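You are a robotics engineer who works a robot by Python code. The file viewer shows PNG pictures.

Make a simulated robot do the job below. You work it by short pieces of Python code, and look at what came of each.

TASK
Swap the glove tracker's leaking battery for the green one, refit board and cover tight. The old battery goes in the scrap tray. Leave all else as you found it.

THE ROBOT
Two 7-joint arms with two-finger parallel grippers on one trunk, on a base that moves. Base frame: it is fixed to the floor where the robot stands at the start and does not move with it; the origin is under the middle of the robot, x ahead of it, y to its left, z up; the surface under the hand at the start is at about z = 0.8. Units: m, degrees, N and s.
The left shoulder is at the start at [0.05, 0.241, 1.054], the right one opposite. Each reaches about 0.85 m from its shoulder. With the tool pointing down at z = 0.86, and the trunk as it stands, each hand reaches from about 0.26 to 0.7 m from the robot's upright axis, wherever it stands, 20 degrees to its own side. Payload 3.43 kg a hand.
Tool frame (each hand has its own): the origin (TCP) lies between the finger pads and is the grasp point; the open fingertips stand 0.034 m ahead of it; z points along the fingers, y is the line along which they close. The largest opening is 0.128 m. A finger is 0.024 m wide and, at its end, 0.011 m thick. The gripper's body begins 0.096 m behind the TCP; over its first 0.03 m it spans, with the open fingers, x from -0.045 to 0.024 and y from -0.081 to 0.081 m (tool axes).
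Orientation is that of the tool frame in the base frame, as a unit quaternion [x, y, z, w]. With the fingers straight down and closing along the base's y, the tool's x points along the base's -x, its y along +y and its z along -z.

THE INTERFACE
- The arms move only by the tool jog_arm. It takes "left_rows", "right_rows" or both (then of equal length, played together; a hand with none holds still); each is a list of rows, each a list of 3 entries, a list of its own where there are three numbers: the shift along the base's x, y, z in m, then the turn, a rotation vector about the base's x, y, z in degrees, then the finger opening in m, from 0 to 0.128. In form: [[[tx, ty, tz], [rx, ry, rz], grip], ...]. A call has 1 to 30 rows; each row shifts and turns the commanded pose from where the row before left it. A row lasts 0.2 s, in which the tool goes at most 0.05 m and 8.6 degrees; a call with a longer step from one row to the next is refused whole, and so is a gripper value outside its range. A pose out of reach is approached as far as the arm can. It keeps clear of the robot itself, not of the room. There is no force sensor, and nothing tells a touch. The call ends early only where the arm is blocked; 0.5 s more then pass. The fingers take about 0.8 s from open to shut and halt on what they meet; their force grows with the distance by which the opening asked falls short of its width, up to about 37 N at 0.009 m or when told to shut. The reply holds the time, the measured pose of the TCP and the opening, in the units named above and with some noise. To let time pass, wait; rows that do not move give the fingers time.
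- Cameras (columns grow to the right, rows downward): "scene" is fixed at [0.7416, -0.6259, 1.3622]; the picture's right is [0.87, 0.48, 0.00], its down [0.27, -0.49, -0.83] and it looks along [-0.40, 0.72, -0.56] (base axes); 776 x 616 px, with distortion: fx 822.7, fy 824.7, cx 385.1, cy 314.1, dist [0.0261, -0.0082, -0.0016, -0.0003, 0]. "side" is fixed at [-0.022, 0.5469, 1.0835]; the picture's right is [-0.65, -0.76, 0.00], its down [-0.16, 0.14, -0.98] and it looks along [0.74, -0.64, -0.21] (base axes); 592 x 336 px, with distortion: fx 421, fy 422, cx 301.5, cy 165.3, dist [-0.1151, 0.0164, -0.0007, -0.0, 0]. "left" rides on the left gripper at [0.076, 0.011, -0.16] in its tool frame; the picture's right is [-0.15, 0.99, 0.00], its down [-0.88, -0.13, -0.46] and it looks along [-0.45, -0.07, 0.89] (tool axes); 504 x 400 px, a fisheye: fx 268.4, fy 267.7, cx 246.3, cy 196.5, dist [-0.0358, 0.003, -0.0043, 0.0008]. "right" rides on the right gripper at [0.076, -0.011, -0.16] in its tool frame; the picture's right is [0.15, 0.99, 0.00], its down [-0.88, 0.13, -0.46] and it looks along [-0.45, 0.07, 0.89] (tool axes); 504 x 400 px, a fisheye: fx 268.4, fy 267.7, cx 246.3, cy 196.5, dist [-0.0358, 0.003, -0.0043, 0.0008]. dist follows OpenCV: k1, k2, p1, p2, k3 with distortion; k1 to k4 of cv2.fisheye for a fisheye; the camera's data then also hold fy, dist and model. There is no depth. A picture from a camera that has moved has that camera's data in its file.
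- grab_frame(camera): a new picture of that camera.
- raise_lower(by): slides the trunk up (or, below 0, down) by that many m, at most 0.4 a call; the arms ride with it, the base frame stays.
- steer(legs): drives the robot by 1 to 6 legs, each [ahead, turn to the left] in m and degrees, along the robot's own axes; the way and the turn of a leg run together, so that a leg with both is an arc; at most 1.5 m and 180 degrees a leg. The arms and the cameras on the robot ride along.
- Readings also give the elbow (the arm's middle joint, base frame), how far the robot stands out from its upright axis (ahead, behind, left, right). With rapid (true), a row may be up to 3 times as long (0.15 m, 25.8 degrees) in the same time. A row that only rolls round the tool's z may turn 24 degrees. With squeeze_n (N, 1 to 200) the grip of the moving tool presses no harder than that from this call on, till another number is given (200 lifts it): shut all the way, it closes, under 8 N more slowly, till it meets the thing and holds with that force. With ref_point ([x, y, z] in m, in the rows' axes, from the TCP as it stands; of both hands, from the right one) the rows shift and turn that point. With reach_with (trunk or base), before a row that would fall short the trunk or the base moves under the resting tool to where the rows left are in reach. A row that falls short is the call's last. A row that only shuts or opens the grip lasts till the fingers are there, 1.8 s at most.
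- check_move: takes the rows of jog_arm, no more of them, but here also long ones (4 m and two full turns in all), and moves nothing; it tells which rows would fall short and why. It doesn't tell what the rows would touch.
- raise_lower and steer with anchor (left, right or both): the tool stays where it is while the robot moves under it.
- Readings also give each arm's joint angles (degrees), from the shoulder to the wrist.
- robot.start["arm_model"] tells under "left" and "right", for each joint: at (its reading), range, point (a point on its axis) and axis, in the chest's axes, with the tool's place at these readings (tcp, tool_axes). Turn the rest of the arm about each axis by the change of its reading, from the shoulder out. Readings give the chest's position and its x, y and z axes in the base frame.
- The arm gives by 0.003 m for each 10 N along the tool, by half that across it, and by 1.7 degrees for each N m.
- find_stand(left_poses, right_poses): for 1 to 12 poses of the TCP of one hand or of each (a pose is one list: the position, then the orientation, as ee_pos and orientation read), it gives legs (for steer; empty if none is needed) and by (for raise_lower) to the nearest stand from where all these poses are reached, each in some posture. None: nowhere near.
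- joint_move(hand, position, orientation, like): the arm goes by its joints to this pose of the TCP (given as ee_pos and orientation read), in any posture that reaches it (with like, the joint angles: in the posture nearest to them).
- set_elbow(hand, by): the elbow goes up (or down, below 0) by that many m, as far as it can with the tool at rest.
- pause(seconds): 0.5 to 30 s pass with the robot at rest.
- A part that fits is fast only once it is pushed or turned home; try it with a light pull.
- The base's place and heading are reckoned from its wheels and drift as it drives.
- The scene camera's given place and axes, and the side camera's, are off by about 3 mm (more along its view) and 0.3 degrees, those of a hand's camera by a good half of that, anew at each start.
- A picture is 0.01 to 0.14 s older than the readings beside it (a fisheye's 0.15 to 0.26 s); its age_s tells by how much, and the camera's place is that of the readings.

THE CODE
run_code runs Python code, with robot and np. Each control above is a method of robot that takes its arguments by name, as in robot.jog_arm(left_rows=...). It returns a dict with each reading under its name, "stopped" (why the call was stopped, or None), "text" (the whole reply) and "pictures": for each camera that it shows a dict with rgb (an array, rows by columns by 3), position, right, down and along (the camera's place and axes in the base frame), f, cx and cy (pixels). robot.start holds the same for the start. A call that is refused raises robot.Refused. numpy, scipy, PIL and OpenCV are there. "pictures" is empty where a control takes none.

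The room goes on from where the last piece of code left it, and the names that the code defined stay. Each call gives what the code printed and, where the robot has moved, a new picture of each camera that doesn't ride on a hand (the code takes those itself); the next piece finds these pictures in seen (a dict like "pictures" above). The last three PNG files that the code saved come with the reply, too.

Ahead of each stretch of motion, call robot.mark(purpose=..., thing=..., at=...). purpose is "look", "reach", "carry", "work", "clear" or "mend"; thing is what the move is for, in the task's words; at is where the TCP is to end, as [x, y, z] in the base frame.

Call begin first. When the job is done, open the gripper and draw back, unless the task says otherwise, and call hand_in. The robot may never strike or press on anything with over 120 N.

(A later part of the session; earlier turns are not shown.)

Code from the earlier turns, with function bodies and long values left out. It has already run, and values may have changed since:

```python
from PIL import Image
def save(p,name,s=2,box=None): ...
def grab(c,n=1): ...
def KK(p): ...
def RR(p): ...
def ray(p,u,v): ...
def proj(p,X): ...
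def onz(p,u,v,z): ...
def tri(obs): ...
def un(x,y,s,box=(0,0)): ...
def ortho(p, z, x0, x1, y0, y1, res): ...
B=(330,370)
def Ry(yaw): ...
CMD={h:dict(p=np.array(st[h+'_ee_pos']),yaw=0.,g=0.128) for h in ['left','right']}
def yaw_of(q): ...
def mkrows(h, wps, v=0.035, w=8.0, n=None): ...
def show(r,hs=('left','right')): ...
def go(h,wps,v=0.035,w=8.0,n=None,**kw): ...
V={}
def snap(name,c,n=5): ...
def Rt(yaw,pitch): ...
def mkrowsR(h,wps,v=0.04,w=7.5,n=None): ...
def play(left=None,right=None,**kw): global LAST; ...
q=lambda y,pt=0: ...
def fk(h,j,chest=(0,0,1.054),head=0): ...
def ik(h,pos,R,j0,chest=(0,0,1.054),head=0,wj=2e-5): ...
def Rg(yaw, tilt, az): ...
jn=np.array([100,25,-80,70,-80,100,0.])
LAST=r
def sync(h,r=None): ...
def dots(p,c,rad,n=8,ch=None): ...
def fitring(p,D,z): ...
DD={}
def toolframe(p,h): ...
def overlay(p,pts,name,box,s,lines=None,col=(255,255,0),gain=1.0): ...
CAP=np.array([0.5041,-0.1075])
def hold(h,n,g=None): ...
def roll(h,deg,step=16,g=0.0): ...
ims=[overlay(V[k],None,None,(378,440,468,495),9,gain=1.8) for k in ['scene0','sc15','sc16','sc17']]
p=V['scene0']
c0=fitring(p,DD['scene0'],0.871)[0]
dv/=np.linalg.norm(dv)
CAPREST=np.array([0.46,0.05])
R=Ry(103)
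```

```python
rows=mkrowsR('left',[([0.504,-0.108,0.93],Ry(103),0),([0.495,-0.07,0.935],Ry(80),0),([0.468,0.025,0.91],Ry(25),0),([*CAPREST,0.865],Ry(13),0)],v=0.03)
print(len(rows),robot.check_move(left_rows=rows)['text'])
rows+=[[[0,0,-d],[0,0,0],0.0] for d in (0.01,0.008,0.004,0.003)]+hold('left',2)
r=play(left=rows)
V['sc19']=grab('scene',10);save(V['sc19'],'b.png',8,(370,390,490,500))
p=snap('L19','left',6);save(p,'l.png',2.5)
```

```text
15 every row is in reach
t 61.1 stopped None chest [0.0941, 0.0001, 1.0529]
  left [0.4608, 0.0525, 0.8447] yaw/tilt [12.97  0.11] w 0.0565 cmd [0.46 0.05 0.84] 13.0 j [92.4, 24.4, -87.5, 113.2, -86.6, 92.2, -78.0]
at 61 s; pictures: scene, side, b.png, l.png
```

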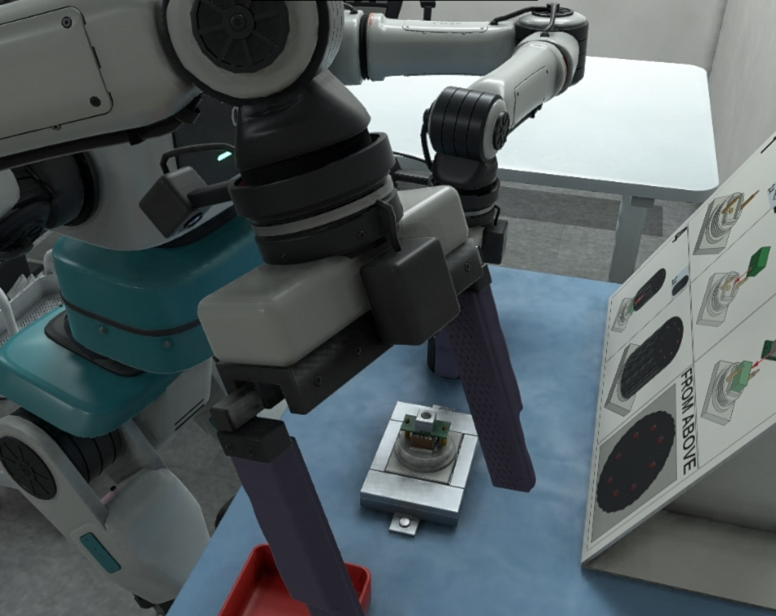

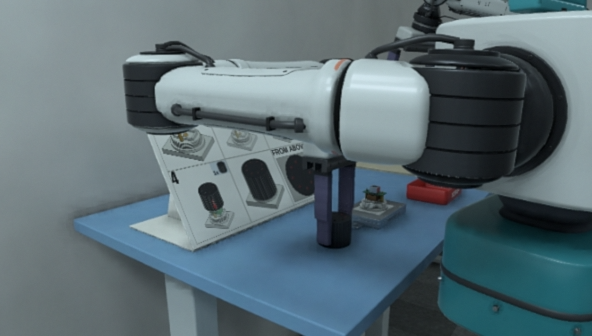

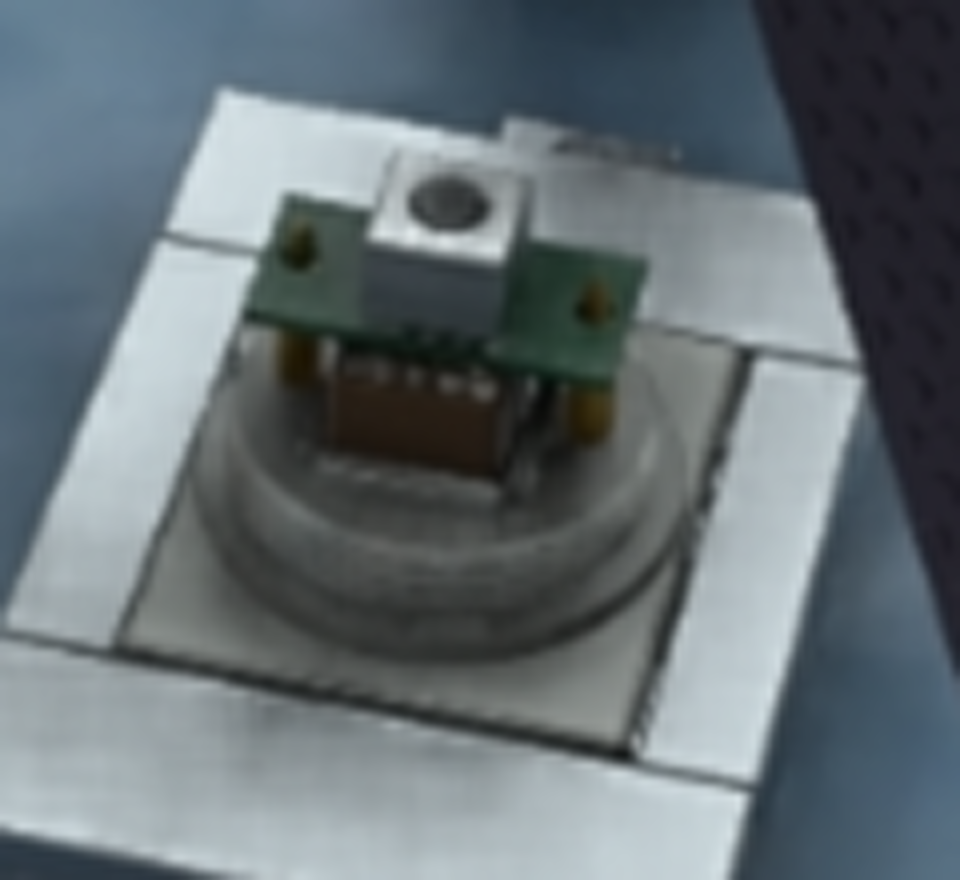

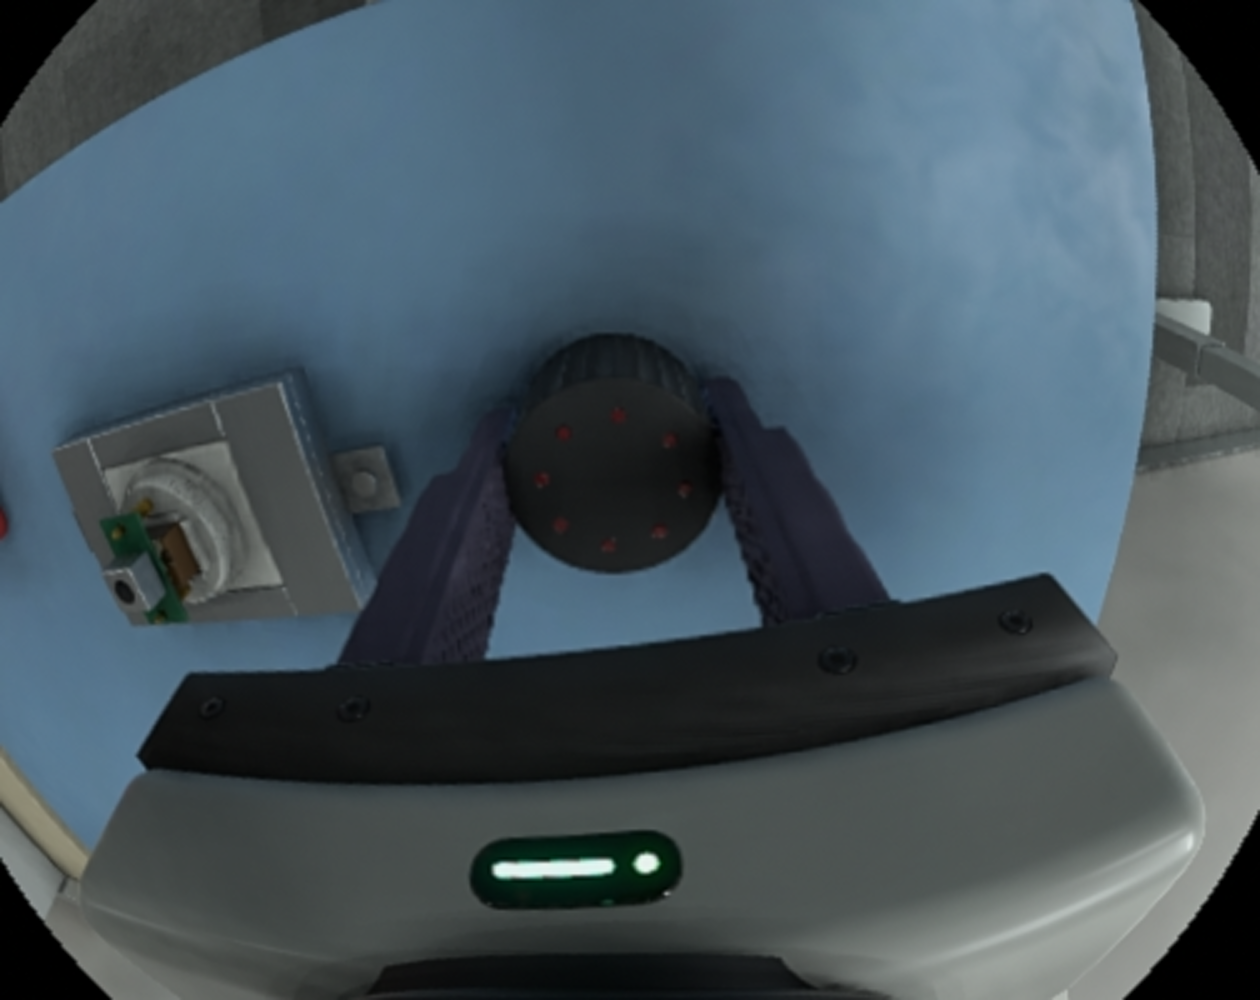

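```python
robot.mark(purpose='clear',thing='cover',at=[*CAPREST,0.905])
r=play(left=[[[0,0,0.003],[0,0,0],0.0]]+hold('left',1,0.076))
robot.mark(purpose='reach',thing='board',at=[0.5045,-0.1075,0.888])
rows=mkrowsR('left',[([0.46,0.05,0.90],Ry(13),0.076),([0.472,0.01,0.925],Ry(13),0.06),([0.5042,-0.1075,0.925],Ry(13),0.036),([0.5042,-0.1075,0.912],Ry(13),0.036)],v=0.028)
for a in rows[-4:]: a[2]=0.036
r=play(left=rows+hold('left',2,0.036))
p=snap('L20','left',10);save(p,'l.png',9,(190,115,310,225))
V['sc20']=grab('scene',10);save(V['sc20'],'b.png',8,(370,370,490,490))
```

```text
t 62.0 stopped None chest [0.0944, 0.0001, 1.0528]
  left [0.4609, 0.0525, 0.8447] yaw/tilt [12.97  0.11] w 0.0752 cmd [0.46  0.05  0.843] 13.0 j [92.4, 24.4, -87.5, 113.2, -86.6, 92.2, -78.0]
t 64.5 stopped None chest [0.095, 0.0004, 1.053]
  left [0.5048, -0.1066, 0.9119] yaw/tilt [12.97  0.36] w 0.0359 cmd [ 0.5042 -0.1075  0.912 ] 13.0 j [100.2, -6.6, -84.5, 74.5, -81.1, 96.6, -84.8]
at 65 s; pictures: scene, side, l.png, b.png
```

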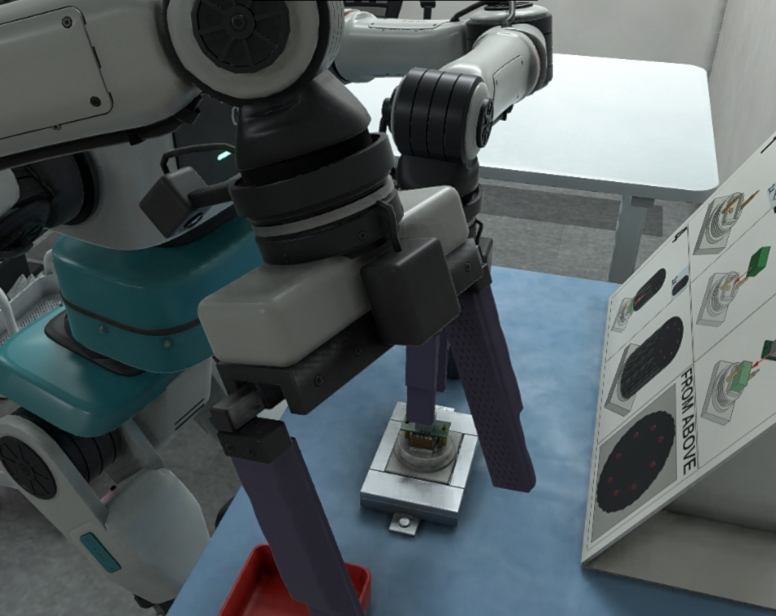

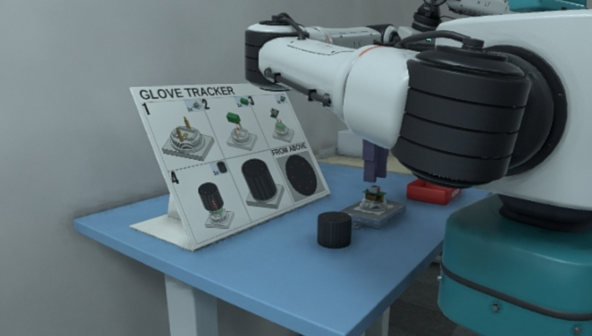

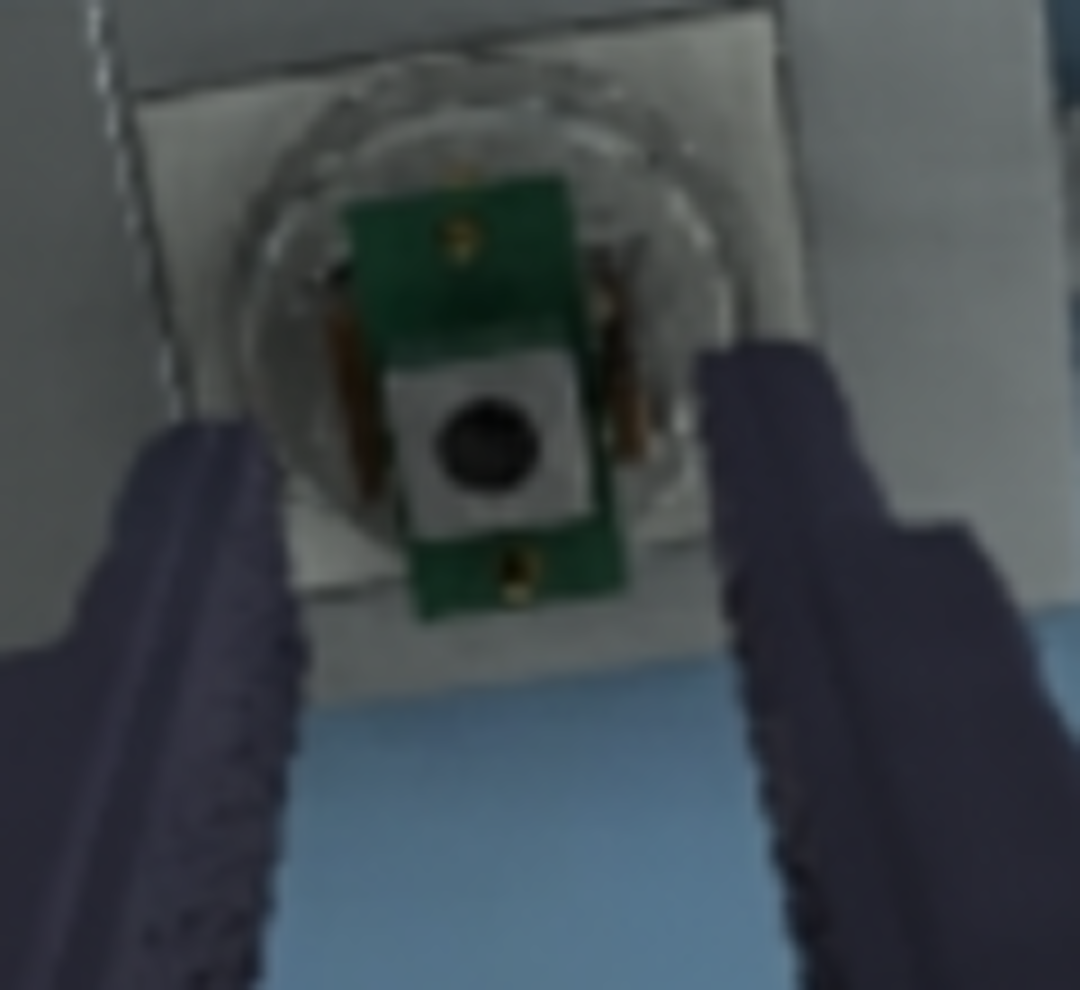

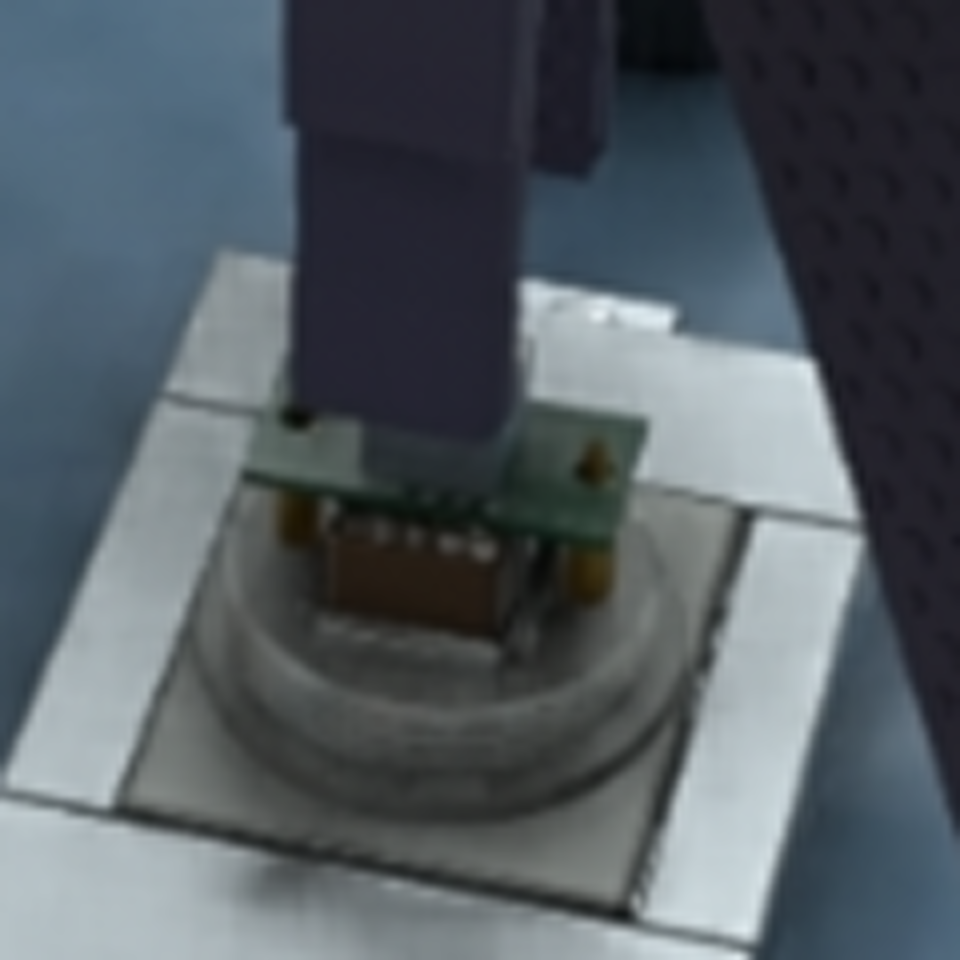

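```python
def zon(p,uv,xy):
    d=ray(p,*uv);o=p['position'];t=(np.array(xy)-o[:2])@d[:2]/(d[:2]@d[:2]);X=o+t*d;return X
ps=V['sc19'];bs=(370,390);AXS=np.array([0.4994,-0.1114]);pl=V['L20'];bl_=(190,115)
ux=np.array([np.cos(np.radians(13.2)),np.sin(np.radians(13.2))]);uy=np.array([-ux[1],ux[0]])
print('module top',zon(ps,un(448,201,8,bs),AXS),zon(pl,un(487,446,9,bl_),CAP))
cs=[(287,196),(650,260),(616,378),(244,309)];cl=[(344,206),(566,176),(628,585),(420,622)]
print('board',zon(ps,un(*np.mean(cs,0),8,bs),AXS))
for z in (0.850,0.853):
    for p,cc,s,b,a in ((ps,cs,8,bs,AXS),(pl,cl,9,bl_,CAP)):
        Q=np.array([onz(p,*un(*c,s,b),z)[:2]-a for c in cc]);print(z,(np.c_[Q@ux,Q@uy]*1000).round(1).tolist())
for z in (0.864,0.866):
    for p,cc,s,b,a in ((ps,[(395,152),(533,176),(508,268),(366,241)],8,bs,AXS),(pl,[(385,373),(572,348),(594,515),(412,542)],9,bl_,CAP)):
        Q=np.array([onz(p,*un(*c,s,b),z)[:2]-a for c in cc]);print(z,(np.c_[Q@ux,Q@uy]*1000).round(1).tolist())
print('post foot',zon(ps,un(590,425,8,bs),AXS+0.018*ux),zon(ps,un(298,372,8,bs),AXS-0.018*ux))
print('pin tip',zon(ps,un(598,280,8,bs),AXS+0.018*ux),zon(ps,un(303,222,8,bs),AXS-0.018*ux))
print('batt top front',zon(ps,un(416,380,8,bs),AXS-0.015*uy),'rim',zon(ps,un(412,460,8,bs),AXS-0.015*uy))
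print('plate corners',zon(ps,un(120,645,8,bs),AXS-0.03*uy-0.03*ux),zon(ps,un(630,752,8,bs),AXS-0.03*uy+0.03*ux))
print('finger tip',zon(V['sc20'],un(400,428,8,(370,370)),AXS+[0.0004,0.0009]-0.028*uy))
```

```text
module top [ 0.4988 -0.1117  0.8647] [ 0.5042 -0.1096  0.8644]
board [ 0.4992 -0.1115  0.8519]
0.85 [[-22.6, 12.0], [20.7, 12.7], [21.1, -7.8], [-22.4, -8.2]]
0.85 [[-21.5, -12.7], [-21.2, 8.5], [21.5, 8.7], [22.4, -12.6]]
0.853 [[-21.8, 8.7], [21.3, 9.4], [21.7, -11.1], [-21.6, -11.4]]
0.853 [[-22.2, -12.3], [-21.9, 8.6], [20.2, 8.7], [21.1, -12.3]]
0.864 [[-8.7, 7.2], [7.5, 7.5], [8.3, -8.5], [-8.2, -8.5]]
0.864 [[-8.7, -10.1], [-8.5, 7.0], [8.0, 6.7], [8.1, -10.5]]
0.866 [[-8.2, 5.0], [7.9, 5.2], [8.7, -10.7], [-7.7, -10.7]]
0.866 [[-9.3, -9.9], [-9.1, 7.0], [7.2, 6.8], [7.3, -10.2]]
post foot [ 0.516  -0.1077  0.8348] [ 0.482  -0.1155  0.8341]
pin tip [ 0.5161 -0.1077  0.8571] [ 0.4822 -0.1154  0.8573]
batt top front [ 0.5024 -0.1262  0.8507] rim [ 0.5023 -0.1263  0.8384]
plate corners [ 0.4762 -0.1479  0.8155] [ 0.5346 -0.1341  0.8149]
finger tip [ 0.5057 -0.138   0.8782]
at 65 s; pictures: none, as the robot has not moved
```

```python
def mounts(h,keys):
    T=[];Rs=[]
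    for k in keys:
        pos,R=toolframe(V[k],h);T.append(R.T@(V[k]['position']-pos));Rs.append(RR(V[k])@R)
    print(np.array(T)*1000);U,_,Vt=np.linalg.svd(np.mean(Rs,0));return np.mean(T,0),U@Vt
ML=mounts('left',['L1','L2','L3','L4','L5','L7','L8','L9','L10','L19','L20'])
MR=mounts('right',['R1','R2','R3','R4'])
print(ML,MR)
def intool(p,M):
    q=dict(p);q['position']=M[0];q['right'],q['down'],q['along']=M[1];return q
for k in ['L4','L5','L7','L9']:
    q=intool(V[k],ML)
    for z in (-0.003,):
        Q=np.array([onz(q,*d,z) for d in DD[k]]);c=Q.mean(0);print(k,c*1000,np.linalg.norm(Q-c,axis=1).mean())
q=intool(V['L20'],ML)
print('tips',[onz(q,*un(*c,9,bl_),0.034)*1000 for c in [(265,420),(697,352),(312,650),(728,600)]])
print('module',onz(q,*un(487,446,9,bl_),0.912-0.8647)*1000, 'board',np.mean([onz(q,*un(*c,9,bl_),0.912-0.852) for c in cl],0)*1000)
q=intool(V['L3'],ML)
print('tips',[onz(q,*un(*c,7,(140,110)),0.034)*1000 for c in [(318,397),(1131,285),(364,580),(1148,480)]])
```

```text
[[  75.9637   11.7868 -158.9692]
 [  76.821    12.4448 -159.0543]
 [  76.7477   12.4452 -160.3673]
 [  76.4027   10.8775 -160.6832]
 [  75.3603    9.7527 -159.2588]
 [  77.1569   11.8833 -158.7009]
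 [  76.422    12.4363 -158.1539]
 [  76.8217   12.2976 -157.9514]
 [  76.7275   10.9081 -160.097 ]
 [  75.4655   10.8016 -157.7047]
 [  76.4987   11.0245 -160.4445]]
[[  75.5184  -13.6    -159.1493]
 [  74.6425   -9.4996 -158.3249]
 [  74.8073  -11.3179 -160.1582]
 [  76.7578  -10.5336 -159.1205]]
(array([ 0.0764,  0.0115, -0.1592]), array([[-0.1467,  0.9892, -0.0002],
       [-0.8806, -0.1306, -0.4554],
       [-0.4505, -0.0666,  0.8903]])) (array([ 0.0754, -0.0112, -0.1592]), array([[ 0.1462,  0.9893,  0.0009],
       [-0.8801,  0.1304, -0.4565],
       [-0.4517,  0.0659,  0.8897]]))
L4 [-0.3912 -0.5969 -3.    ] 0.018761452876425333
L5 [-0.3548 -0.6303 -3.    ] 0.018811587157442577
L7 [-0.3813 -0.6792 -3.    ] 0.018788663407784886
L9 [-0.4731 -0.5773 -3.    ] 0.018779287703573483
tips [array([ 11.7472, -19.1472,  34.    ]), array([12.3832, 17.8682, 34.    ]), array([-10.1736, -19.0578,  34.    ]), array([-10.7444,  17.8832,  34.    ])]
module [ 1.7275 -1.699  47.3   ] board [ 1.4732 -1.5391 60.    ]
tips [array([ 11.9905, -46.4785,  34.    ]), array([11.7054, 44.1822, 34.    ]), array([-11.1362, -46.514 ,  34.    ]), array([-11.7929,  44.5325,  34.    ])]
at 65 s; pictures: none, as the robot has not moved
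```

```python
ML=(ML[0]+np.array([-0.0004,0.00065,0]),ML[1])
robot.mark(purpose='reach',thing='board',at=[0.5037,-0.1082,0.888])
r=play(left=mkrowsR('left',[([0.5037,-0.1083,0.8885],Ry(13.2),0.036)],v=0.009)+hold('left',2,0.036))
p=snap('L21','left',10);save(p,'l.png',9,(190,115,310,225))
V['sc21']=grab('scene',10);save(V['sc21'],'b.png',8,(370,370,490,490))
```

```text
t 65.8 stopped None chest [0.0951, 0.0005, 1.053]
  left [0.5033, -0.1071, 0.8887] yaw/tilt [13.1   0.36] w 0.0359 cmd [ 0.5037 -0.1083  0.8885] 13.2 j [98.0, -6.2, -86.2, 76.0, -82.7, 94.5, -84.0]
at 66 s; pictures: scene, side, l.png, b.png
```

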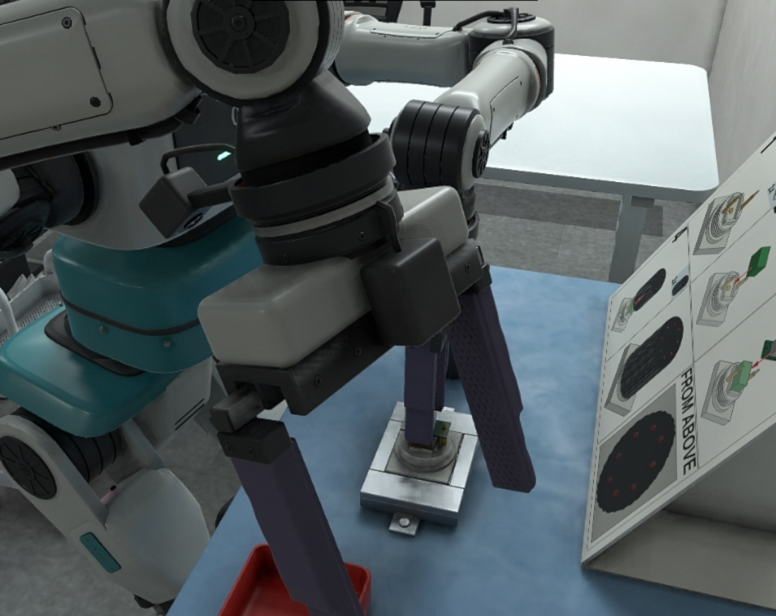

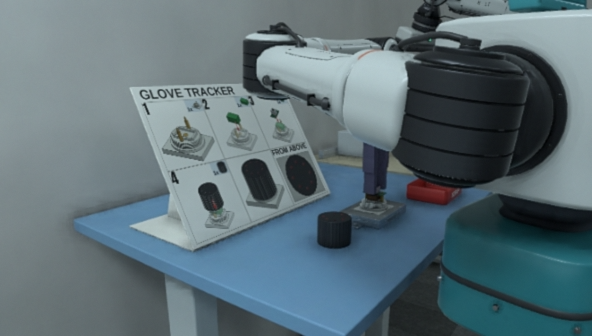

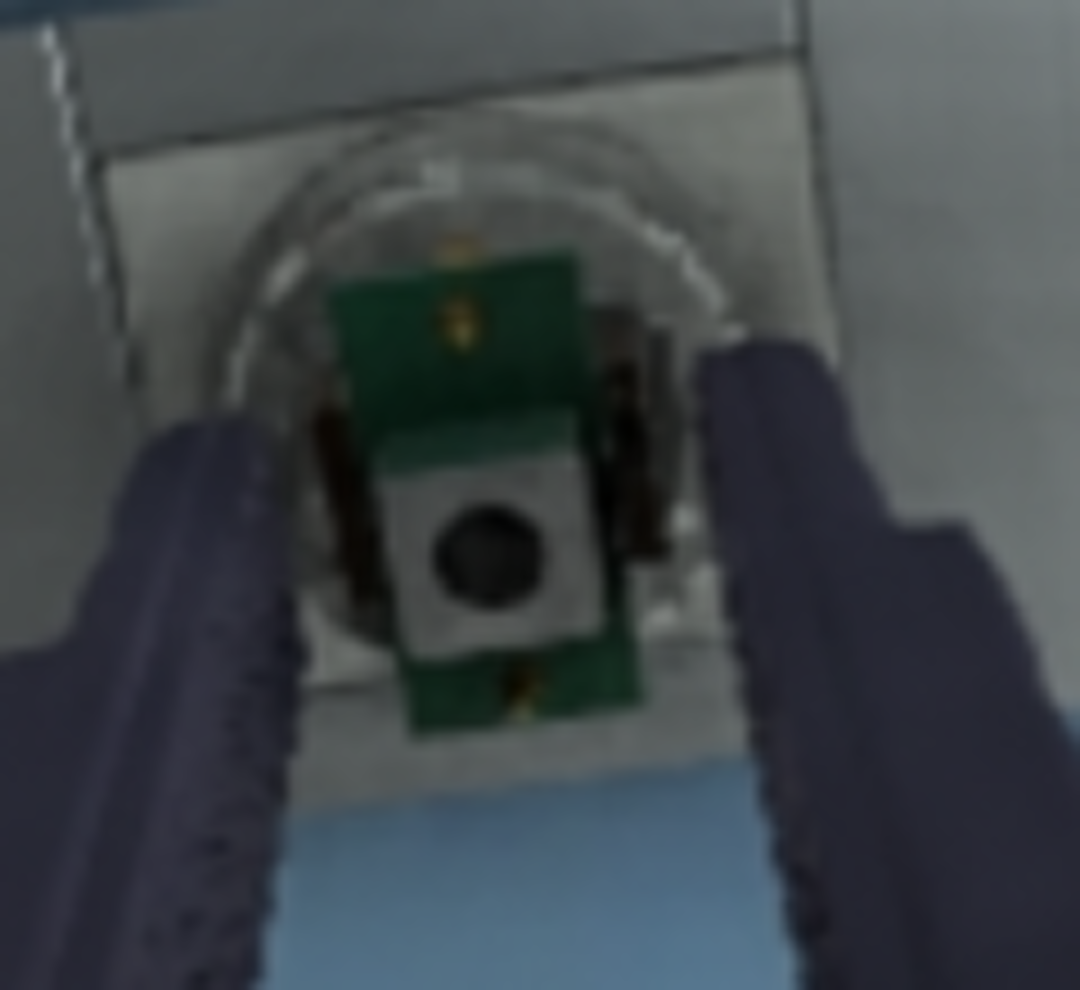

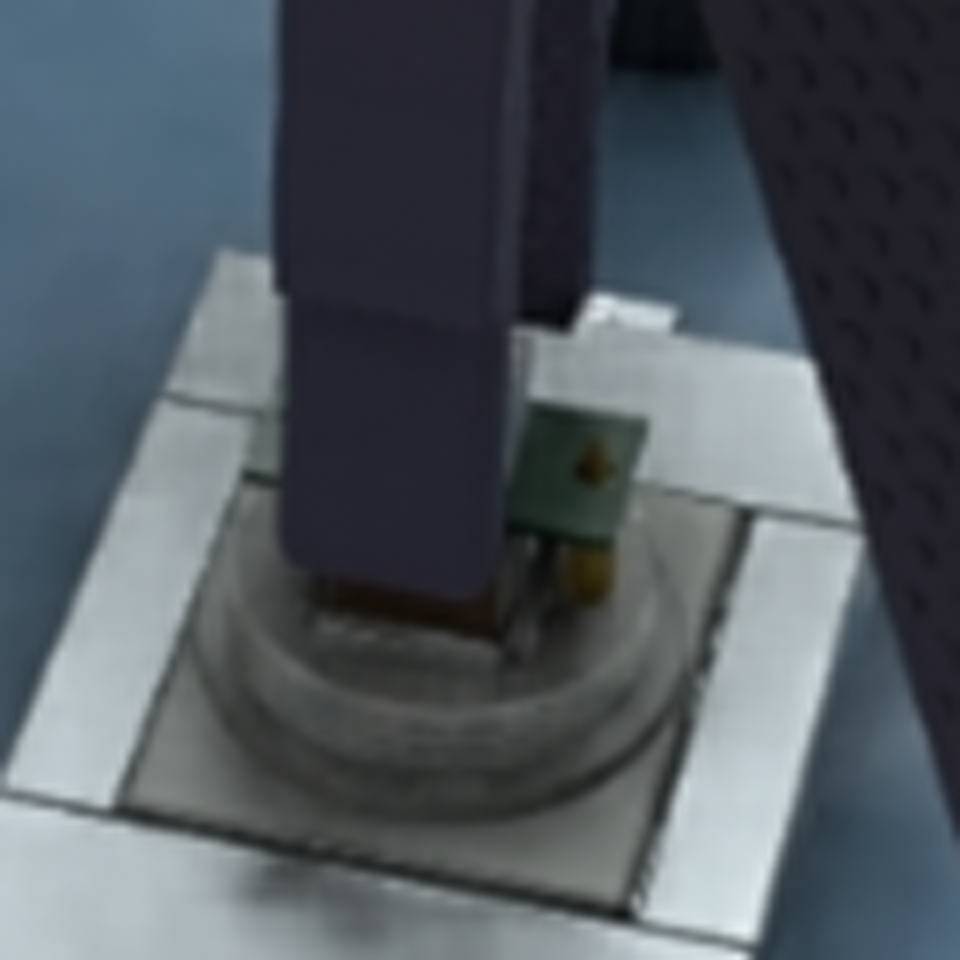

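```python
q=intool(V['L21'],ML);m=onz(q,*un(489,556,9,bl_),0.8887-0.8647);print(m*1000)
d=CMD['left']['R'].apply([0,m[1],0]);d[2]=0
r=play(left=[[(0.8*d).tolist(),[0,0,0],0.036]]+hold('left',1,0.0)+hold('left',2,0.0),squeeze_n=30)
p=snap('Lb_ref','left',12);V['scb_ref']=grab('scene',10);BREF=dict(read=np.array(r['left_ee_pos']),q=r['left_orientation'],cmd=CMD['left']['p'].copy())
robot.mark(purpose='work',thing='board',at=[0.5037,-0.1085,0.892])
r=play(left=[[[0,0,0.0017],[0,0,0],0.0]]*2+hold('left',2))
p=snap('L22','left',10);V['sc22']=grab('scene',10)
Image.fromarray(np.hstack([overlay(V[k],None,None,(190,115,310,225),6,gain=1.6) for k in ['Lb_ref','L22']])).save('l.png')
Image.fromarray(np.hstack([overlay(V[k],None,None,(378,400,470,492),8,gain=1.3) for k in ['scb_ref','sc22']])).save('b.png')
```

```text
[ 0.1666 -0.8505 24.    ]
t 67.3 stopped None chest [0.0951, 0.0005, 1.053]
  left [0.5039, -0.107, 0.8878] yaw/tilt [13.1   0.36] w 0.0158 cmd [ 0.5039 -0.109   0.8885] 13.2 j [98.0, -6.4, -86.3, 75.8, -82.7, 94.5, -84.2]
t 68.2 stopped None chest [0.0951, 0.0005, 1.053]
  left [0.5029, -0.1072, 0.8921] yaw/tilt [12.97  0.36] w 0.0158 cmd [ 0.5039 -0.109   0.8919] 13.2 j [98.4, -6.4, -86.0, 75.6, -82.4, 94.8, -84.2]
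at 68 s; pictures: scene, side, l.png, b.png
```

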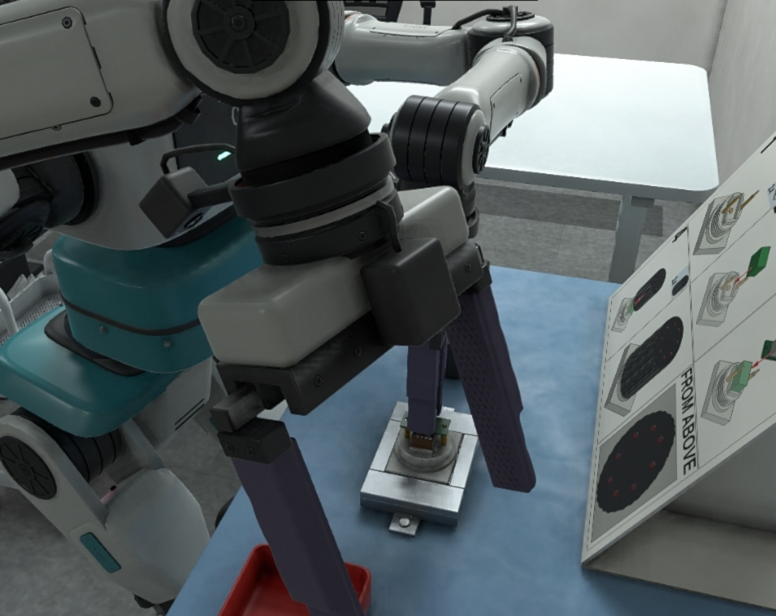

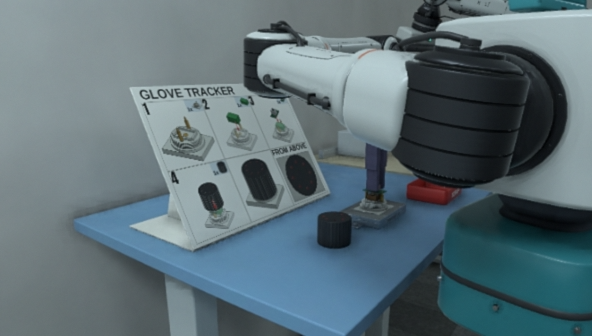

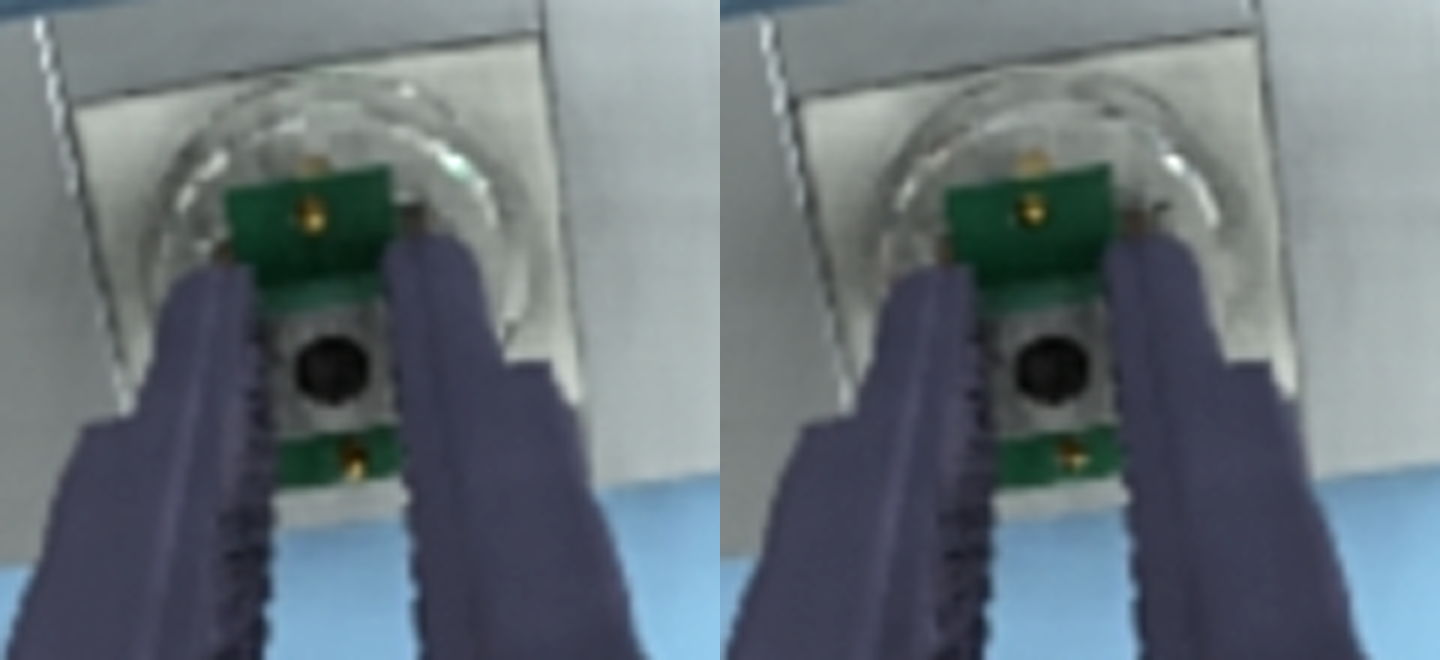

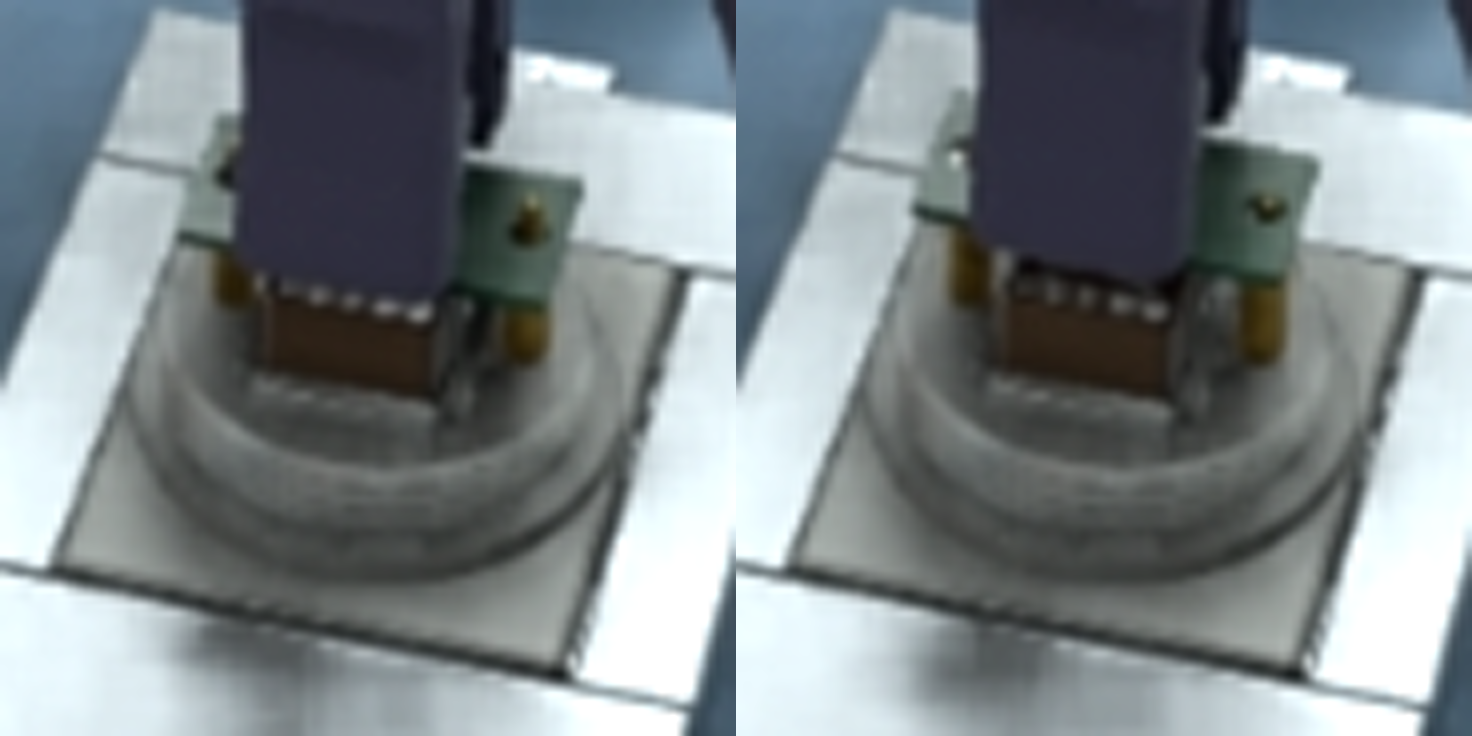

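```python
robot.mark(purpose='carry',thing='board',at=[0.47,0.13,0.95])
r=play(left=[[[0,0,0.003],[0,0,0],0.0]]*2+hold('left',2))
p=snap('Lb_ref2','left',12);V['scb_ref2']=grab('scene',10);BREF2=dict(read=np.array(r['left_ee_pos']),q=r['left_orientation'],cmd=CMD['left']['p'].copy())
R=Ry(13.2)
r=play(left=mkrowsR('left',[([0.5039,-0.109,0.925],R,0),([0.495,-0.06,0.95],R,0),([0.47,0.13,0.95],R,0)],v=0.035)+hold('left',1))
V['sc23']=grab('scene',10);p=snap('L23','left',10)
Image.fromarray(np.hstack([overlay(V[k],None,None,(190,115,310,225),6,gain=1.6) for k in ['Lb_ref2','L23']])).save('l.png')
Image.fromarray(np.hstack([overlay(V[k],None,None,(378,400,470,492),8,gain=1.3) for k in ['scb_ref2','sc23']])).save('b.png')
```

```text
t 69.1 stopped None chest [0.0951, 0.0005, 1.053]
  left [0.5036, -0.108, 0.8996] yaw/tilt [12.97  0.36] w 0.0158 cmd [ 0.5039 -0.109   0.8979] 13.2 j [99.0, -6.5, -85.5, 75.2, -82.0, 95.4, -84.5]
t 71.5 stopped None chest [0.0948, -0.0005, 1.0524]
  left [0.4713, 0.1319, 0.95] yaw/tilt [12.97  0.36] w 0.0158 cmd [0.47 0.13 0.95] 13.2 j [104.6, 37.7, -80.9, 113.1, -71.7, 101.5, -88.7]
at 71 s; pictures: scene, side, l.png, b.png
```

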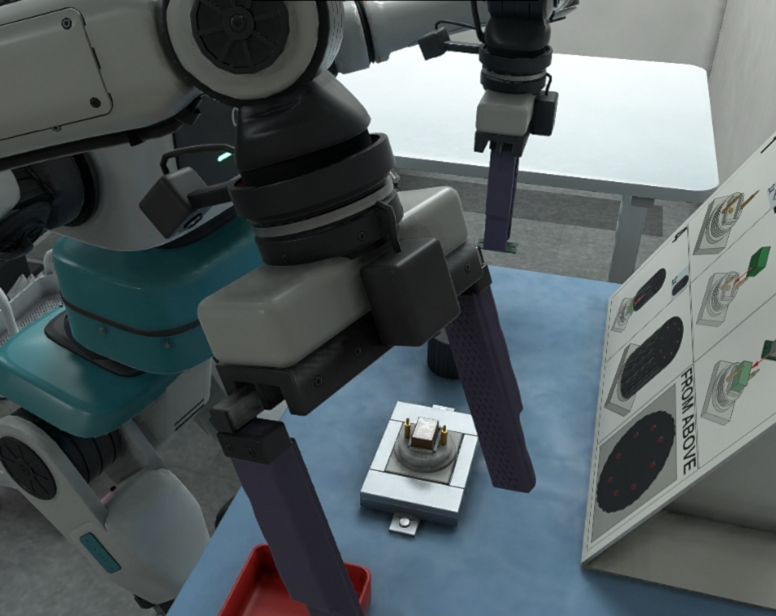

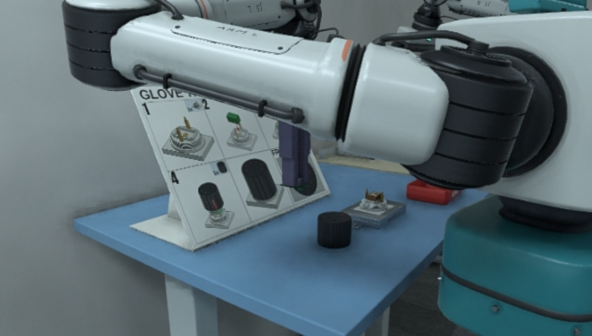

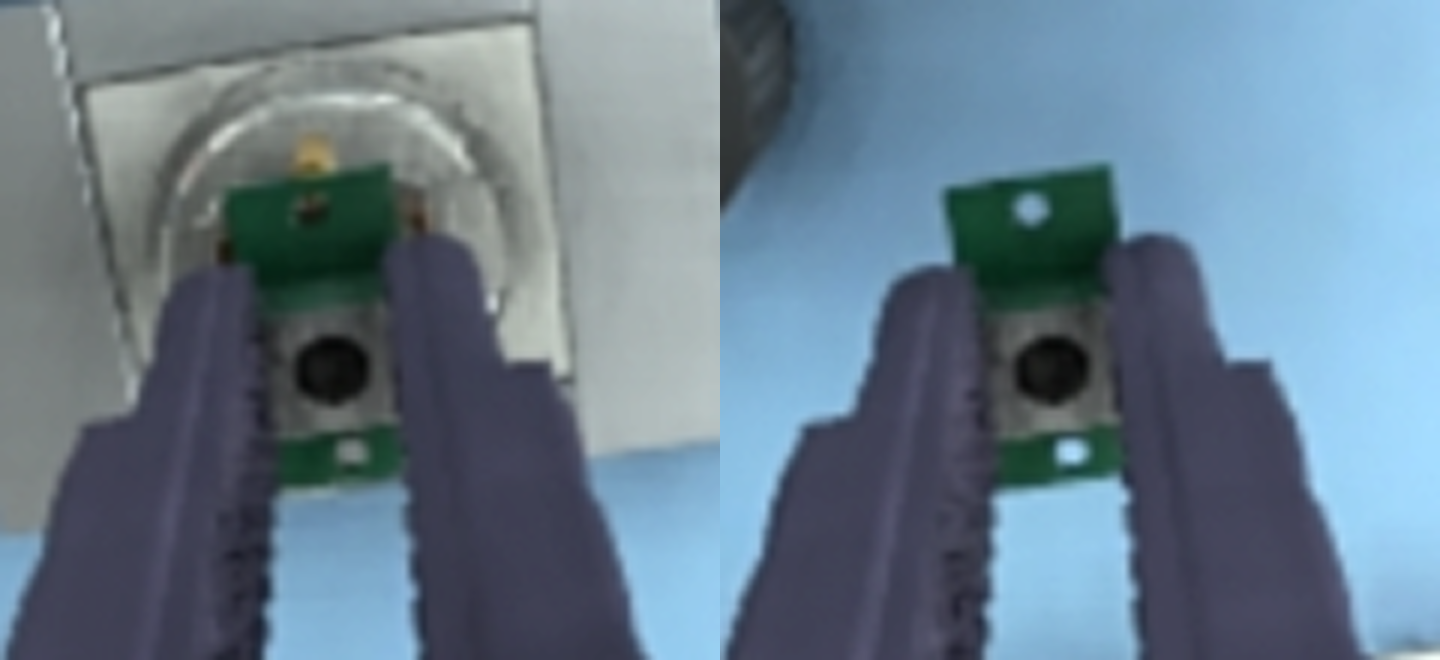

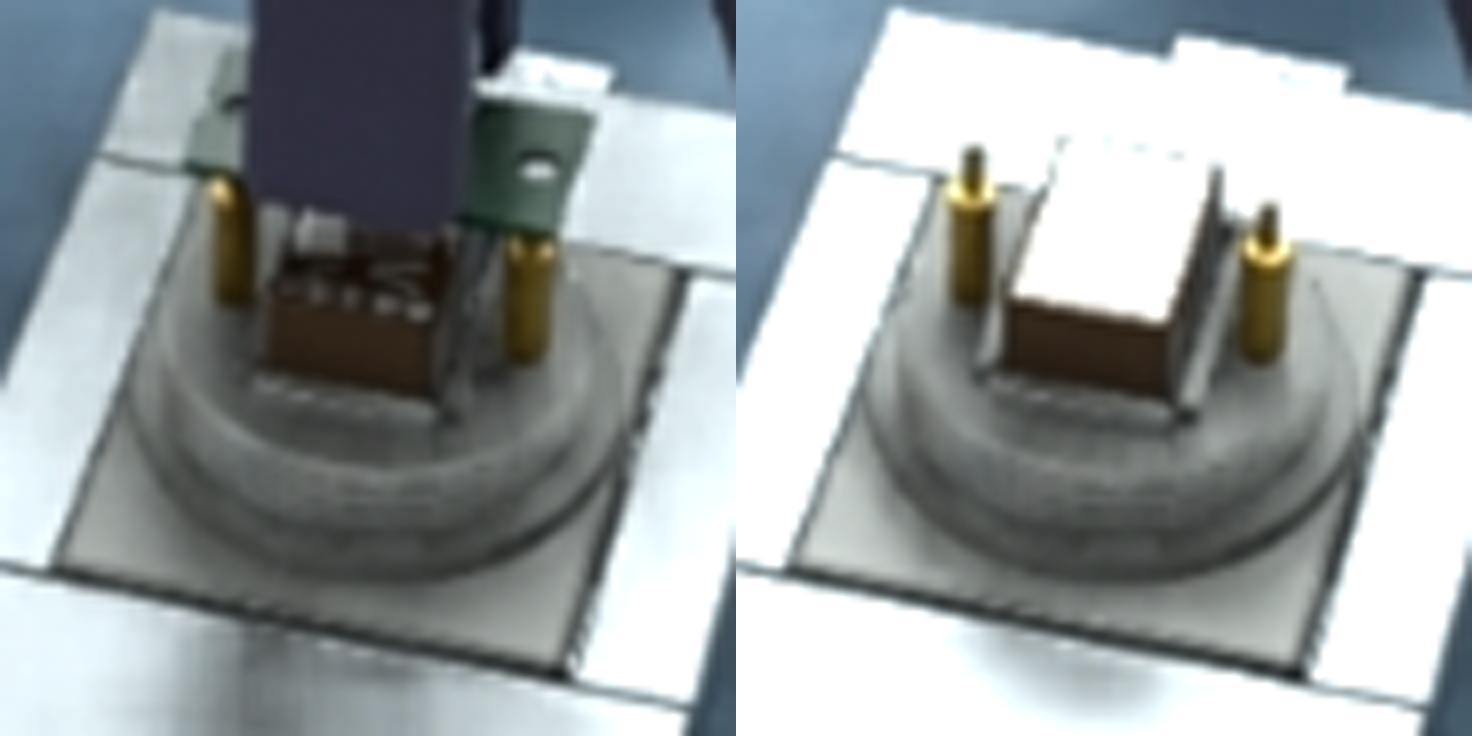

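```python
ch=np.array(LAST['chest position']);j0=np.array(LAST['right_joint angles'])
TILT=13
RB=Rg(-166.8,TILT,13.2)
print('battery',ik('right',[0.7825,-0.2145,0.842],Rg(-173,TILT,7),jn,ch),ik('right',[0.775,-0.215,0.90],Rg(-173,TILT,7),jn,ch))
for pos in ([0.50,-0.30,1.0],[0.5,-0.22,0.98]):
    j1,e=ik('right',pos,RB,jn+[0,0,0,0,0,0,50],ch);print(pos,j1,e)
    for f in np.linspace(0,1,9):
        p_,R_,pts=fk('right',j0+(j1-j0)*f,ch);print('  ',p_.round(2),R_.as_matrix()[:,2].round(2),'elbow',pts[3].round(2))
ps=V['sc23'];b=(378,400)
for z in (0.847,0.849):
    Q=np.array([onz(ps,*un(x-736,y,8,b),z)[:2]-AXS for x,y in [(1058,138),(1217,162),(1170,321),(1008,296)]]);print(z,(np.c_[Q@ux,Q@uy]*1000).round(1).tolist())
```

```text
battery (array([ 91.,  18., -88.,  41., -94.,  80.,  16.]), np.float64(0.0)) (array([ 97.,  19., -87.,  43., -93.,  85.,  17.]), np.float64(0.0))
[0.5, -0.3, 1.0] [105.  67. -72. 116. -78. 105.  38.] 0.0
   [ 0.63 -0.37  1.06] [ 0.37 -0.06 -0.93] elbow [ 0.28 -0.48  1.2 ]
   [ 0.58 -0.45  1.08] [ 0.37 -0.13 -0.92] elbow [ 0.22 -0.51  1.2 ]
   [ 0.53 -0.5   1.06] [ 0.36 -0.11 -0.93] elbow [ 0.17 -0.53  1.17]
   [ 0.5  -0.52  1.03] [ 0.34 -0.03 -0.94] elbow [ 0.14 -0.54  1.13]
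   [ 0.49 -0.5   1.  ] [ 0.32  0.08 -0.94] elbow [ 0.14 -0.55  1.09]
   [ 0.49 -0.45  0.98] [ 0.29  0.18 -0.94] elbow [ 0.17 -0.55  1.06]
   [ 0.5  -0.39  0.97] [ 0.25  0.23 -0.94] elbow [ 0.2  -0.55  1.05]
   [ 0.5  -0.34  0.98] [ 0.22  0.19 -0.96] elbow [ 0.24 -0.54  1.06]
   [ 0.5 -0.3  1. ] [ 0.22  0.06 -0.97] elbow [ 0.28 -0.52  1.09]
[0.5, -0.22, 0.98] [104.  56. -74. 119. -80. 102.  53.] 0.0
   [ 0.63 -0.37  1.06] [ 0.37 -0.06 -0.93] elbow [ 0.28 -0.48  1.2 ]
   [ 0.58 -0.46  1.07] [ 0.37 -0.11 -0.92] elbow [ 0.22 -0.51  1.19]
   [ 0.53 -0.5   1.05] [ 0.35 -0.08 -0.93] elbow [ 0.17 -0.53  1.16]
   [ 0.51 -0.51  1.01] [ 0.34  0.03 -0.94] elbow [ 0.15 -0.55  1.11]
   [ 0.5  -0.47  0.97] [ 0.31  0.16 -0.94] elbow [ 0.16 -0.55  1.07]
   [ 0.51 -0.4   0.95] [ 0.27  0.27 -0.93] elbow [ 0.19 -0.55  1.03]
   [ 0.52 -0.33  0.95] [ 0.22  0.29 -0.93] elbow [ 0.24 -0.54  1.03]
   [ 0.52 -0.26  0.97] [ 0.19  0.22 -0.96] elbow [ 0.29 -0.51  1.05]
   [ 0.5  -0.22  0.98] [ 0.23  0.05 -0.97] elbow [ 0.33 -0.49  1.1 ]
0.847 [[-11.2, 14.8], [7.7, 15.7], [8.5, -12.0], [-10.2, -13.0]]
0.849 [[-10.7, 12.5], [8.1, 13.5], [8.9, -14.1], [-9.7, -15.1]]
at 71 s; pictures: none, as the robot has not moved
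```

```python
zt=RB.as_matrix()[:,2]
BC=np.array([0.5035,-0.1083])
def tcp_for(tip,R): return np.array(tip)-0.034*R.as_matrix()[:,2]
robot.mark(purpose='reach',thing='old battery',at=tcp_for([*BC,0.8425],RB).tolist())
j1,e=ik('right',[0.5,-0.22,0.98],RB,jn+[0,0,0,0,0,0,50],ch)
r=robot.joint_move(hand='right',position=[0.5,-0.22,0.98],orientation=RB.as_quat().tolist(),like=j1.tolist());LAST=r
CMD['right'].update(p=np.array([0.5,-0.22,0.98]),R=RB,yaw=-166.8);show(r)
rows=mkrowsR('right',[(tcp_for([BC[0],BC[1]-0.01,0.895],RB),RB,0.044),(tcp_for([*BC,0.868],RB),RB,0.044)],v=0.028)
for a in rows: a[2]=0.044
t=robot.check_move(right_rows=rows)['text'];print(t)
if 'every row' in t and not r['stopped']:
    r=play(right=rows+hold('right',2,0.044))
    p=snap('R24','right',10);save(p,'r.png',9,(190,115,310,225));save(p,'r2.png',2)
```

```text
t 76.7 stopped None chest [0.0957, -0.0005, 1.0526]
  left [0.4715, 0.1319, 0.9503] yaw/tilt [12.97  0.36] w 0.0158 cmd [0.47 0.13 0.95] 13.2 j [104.5, 37.7, -80.9, 113.2, -71.8, 101.5, -88.6]
  right [0.5006, -0.2206, 0.9803] yaw/tilt [-166.82   12.95] w 0.1281 cmd [ 0.5  -0.22  0.98] -166.8 j [102.0, 55.5, -71.9, 119.5, -80.1, 102.7, 52.5]
every row is in reach
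t 78.7 stopped None chest [0.0957, -0.0005, 1.0527]
  right [0.4962, -0.1104, 0.9006] yaw/tilt [-166.81   12.94] w 0.0441 cmd [ 0.4961 -0.11    0.9011] -166.8 j [94.7, 37.7, -79.4, 121.6, -92.1, 95.3, 70.4]
at 79 s; pictures: scene, side, r.png, r2.png
```

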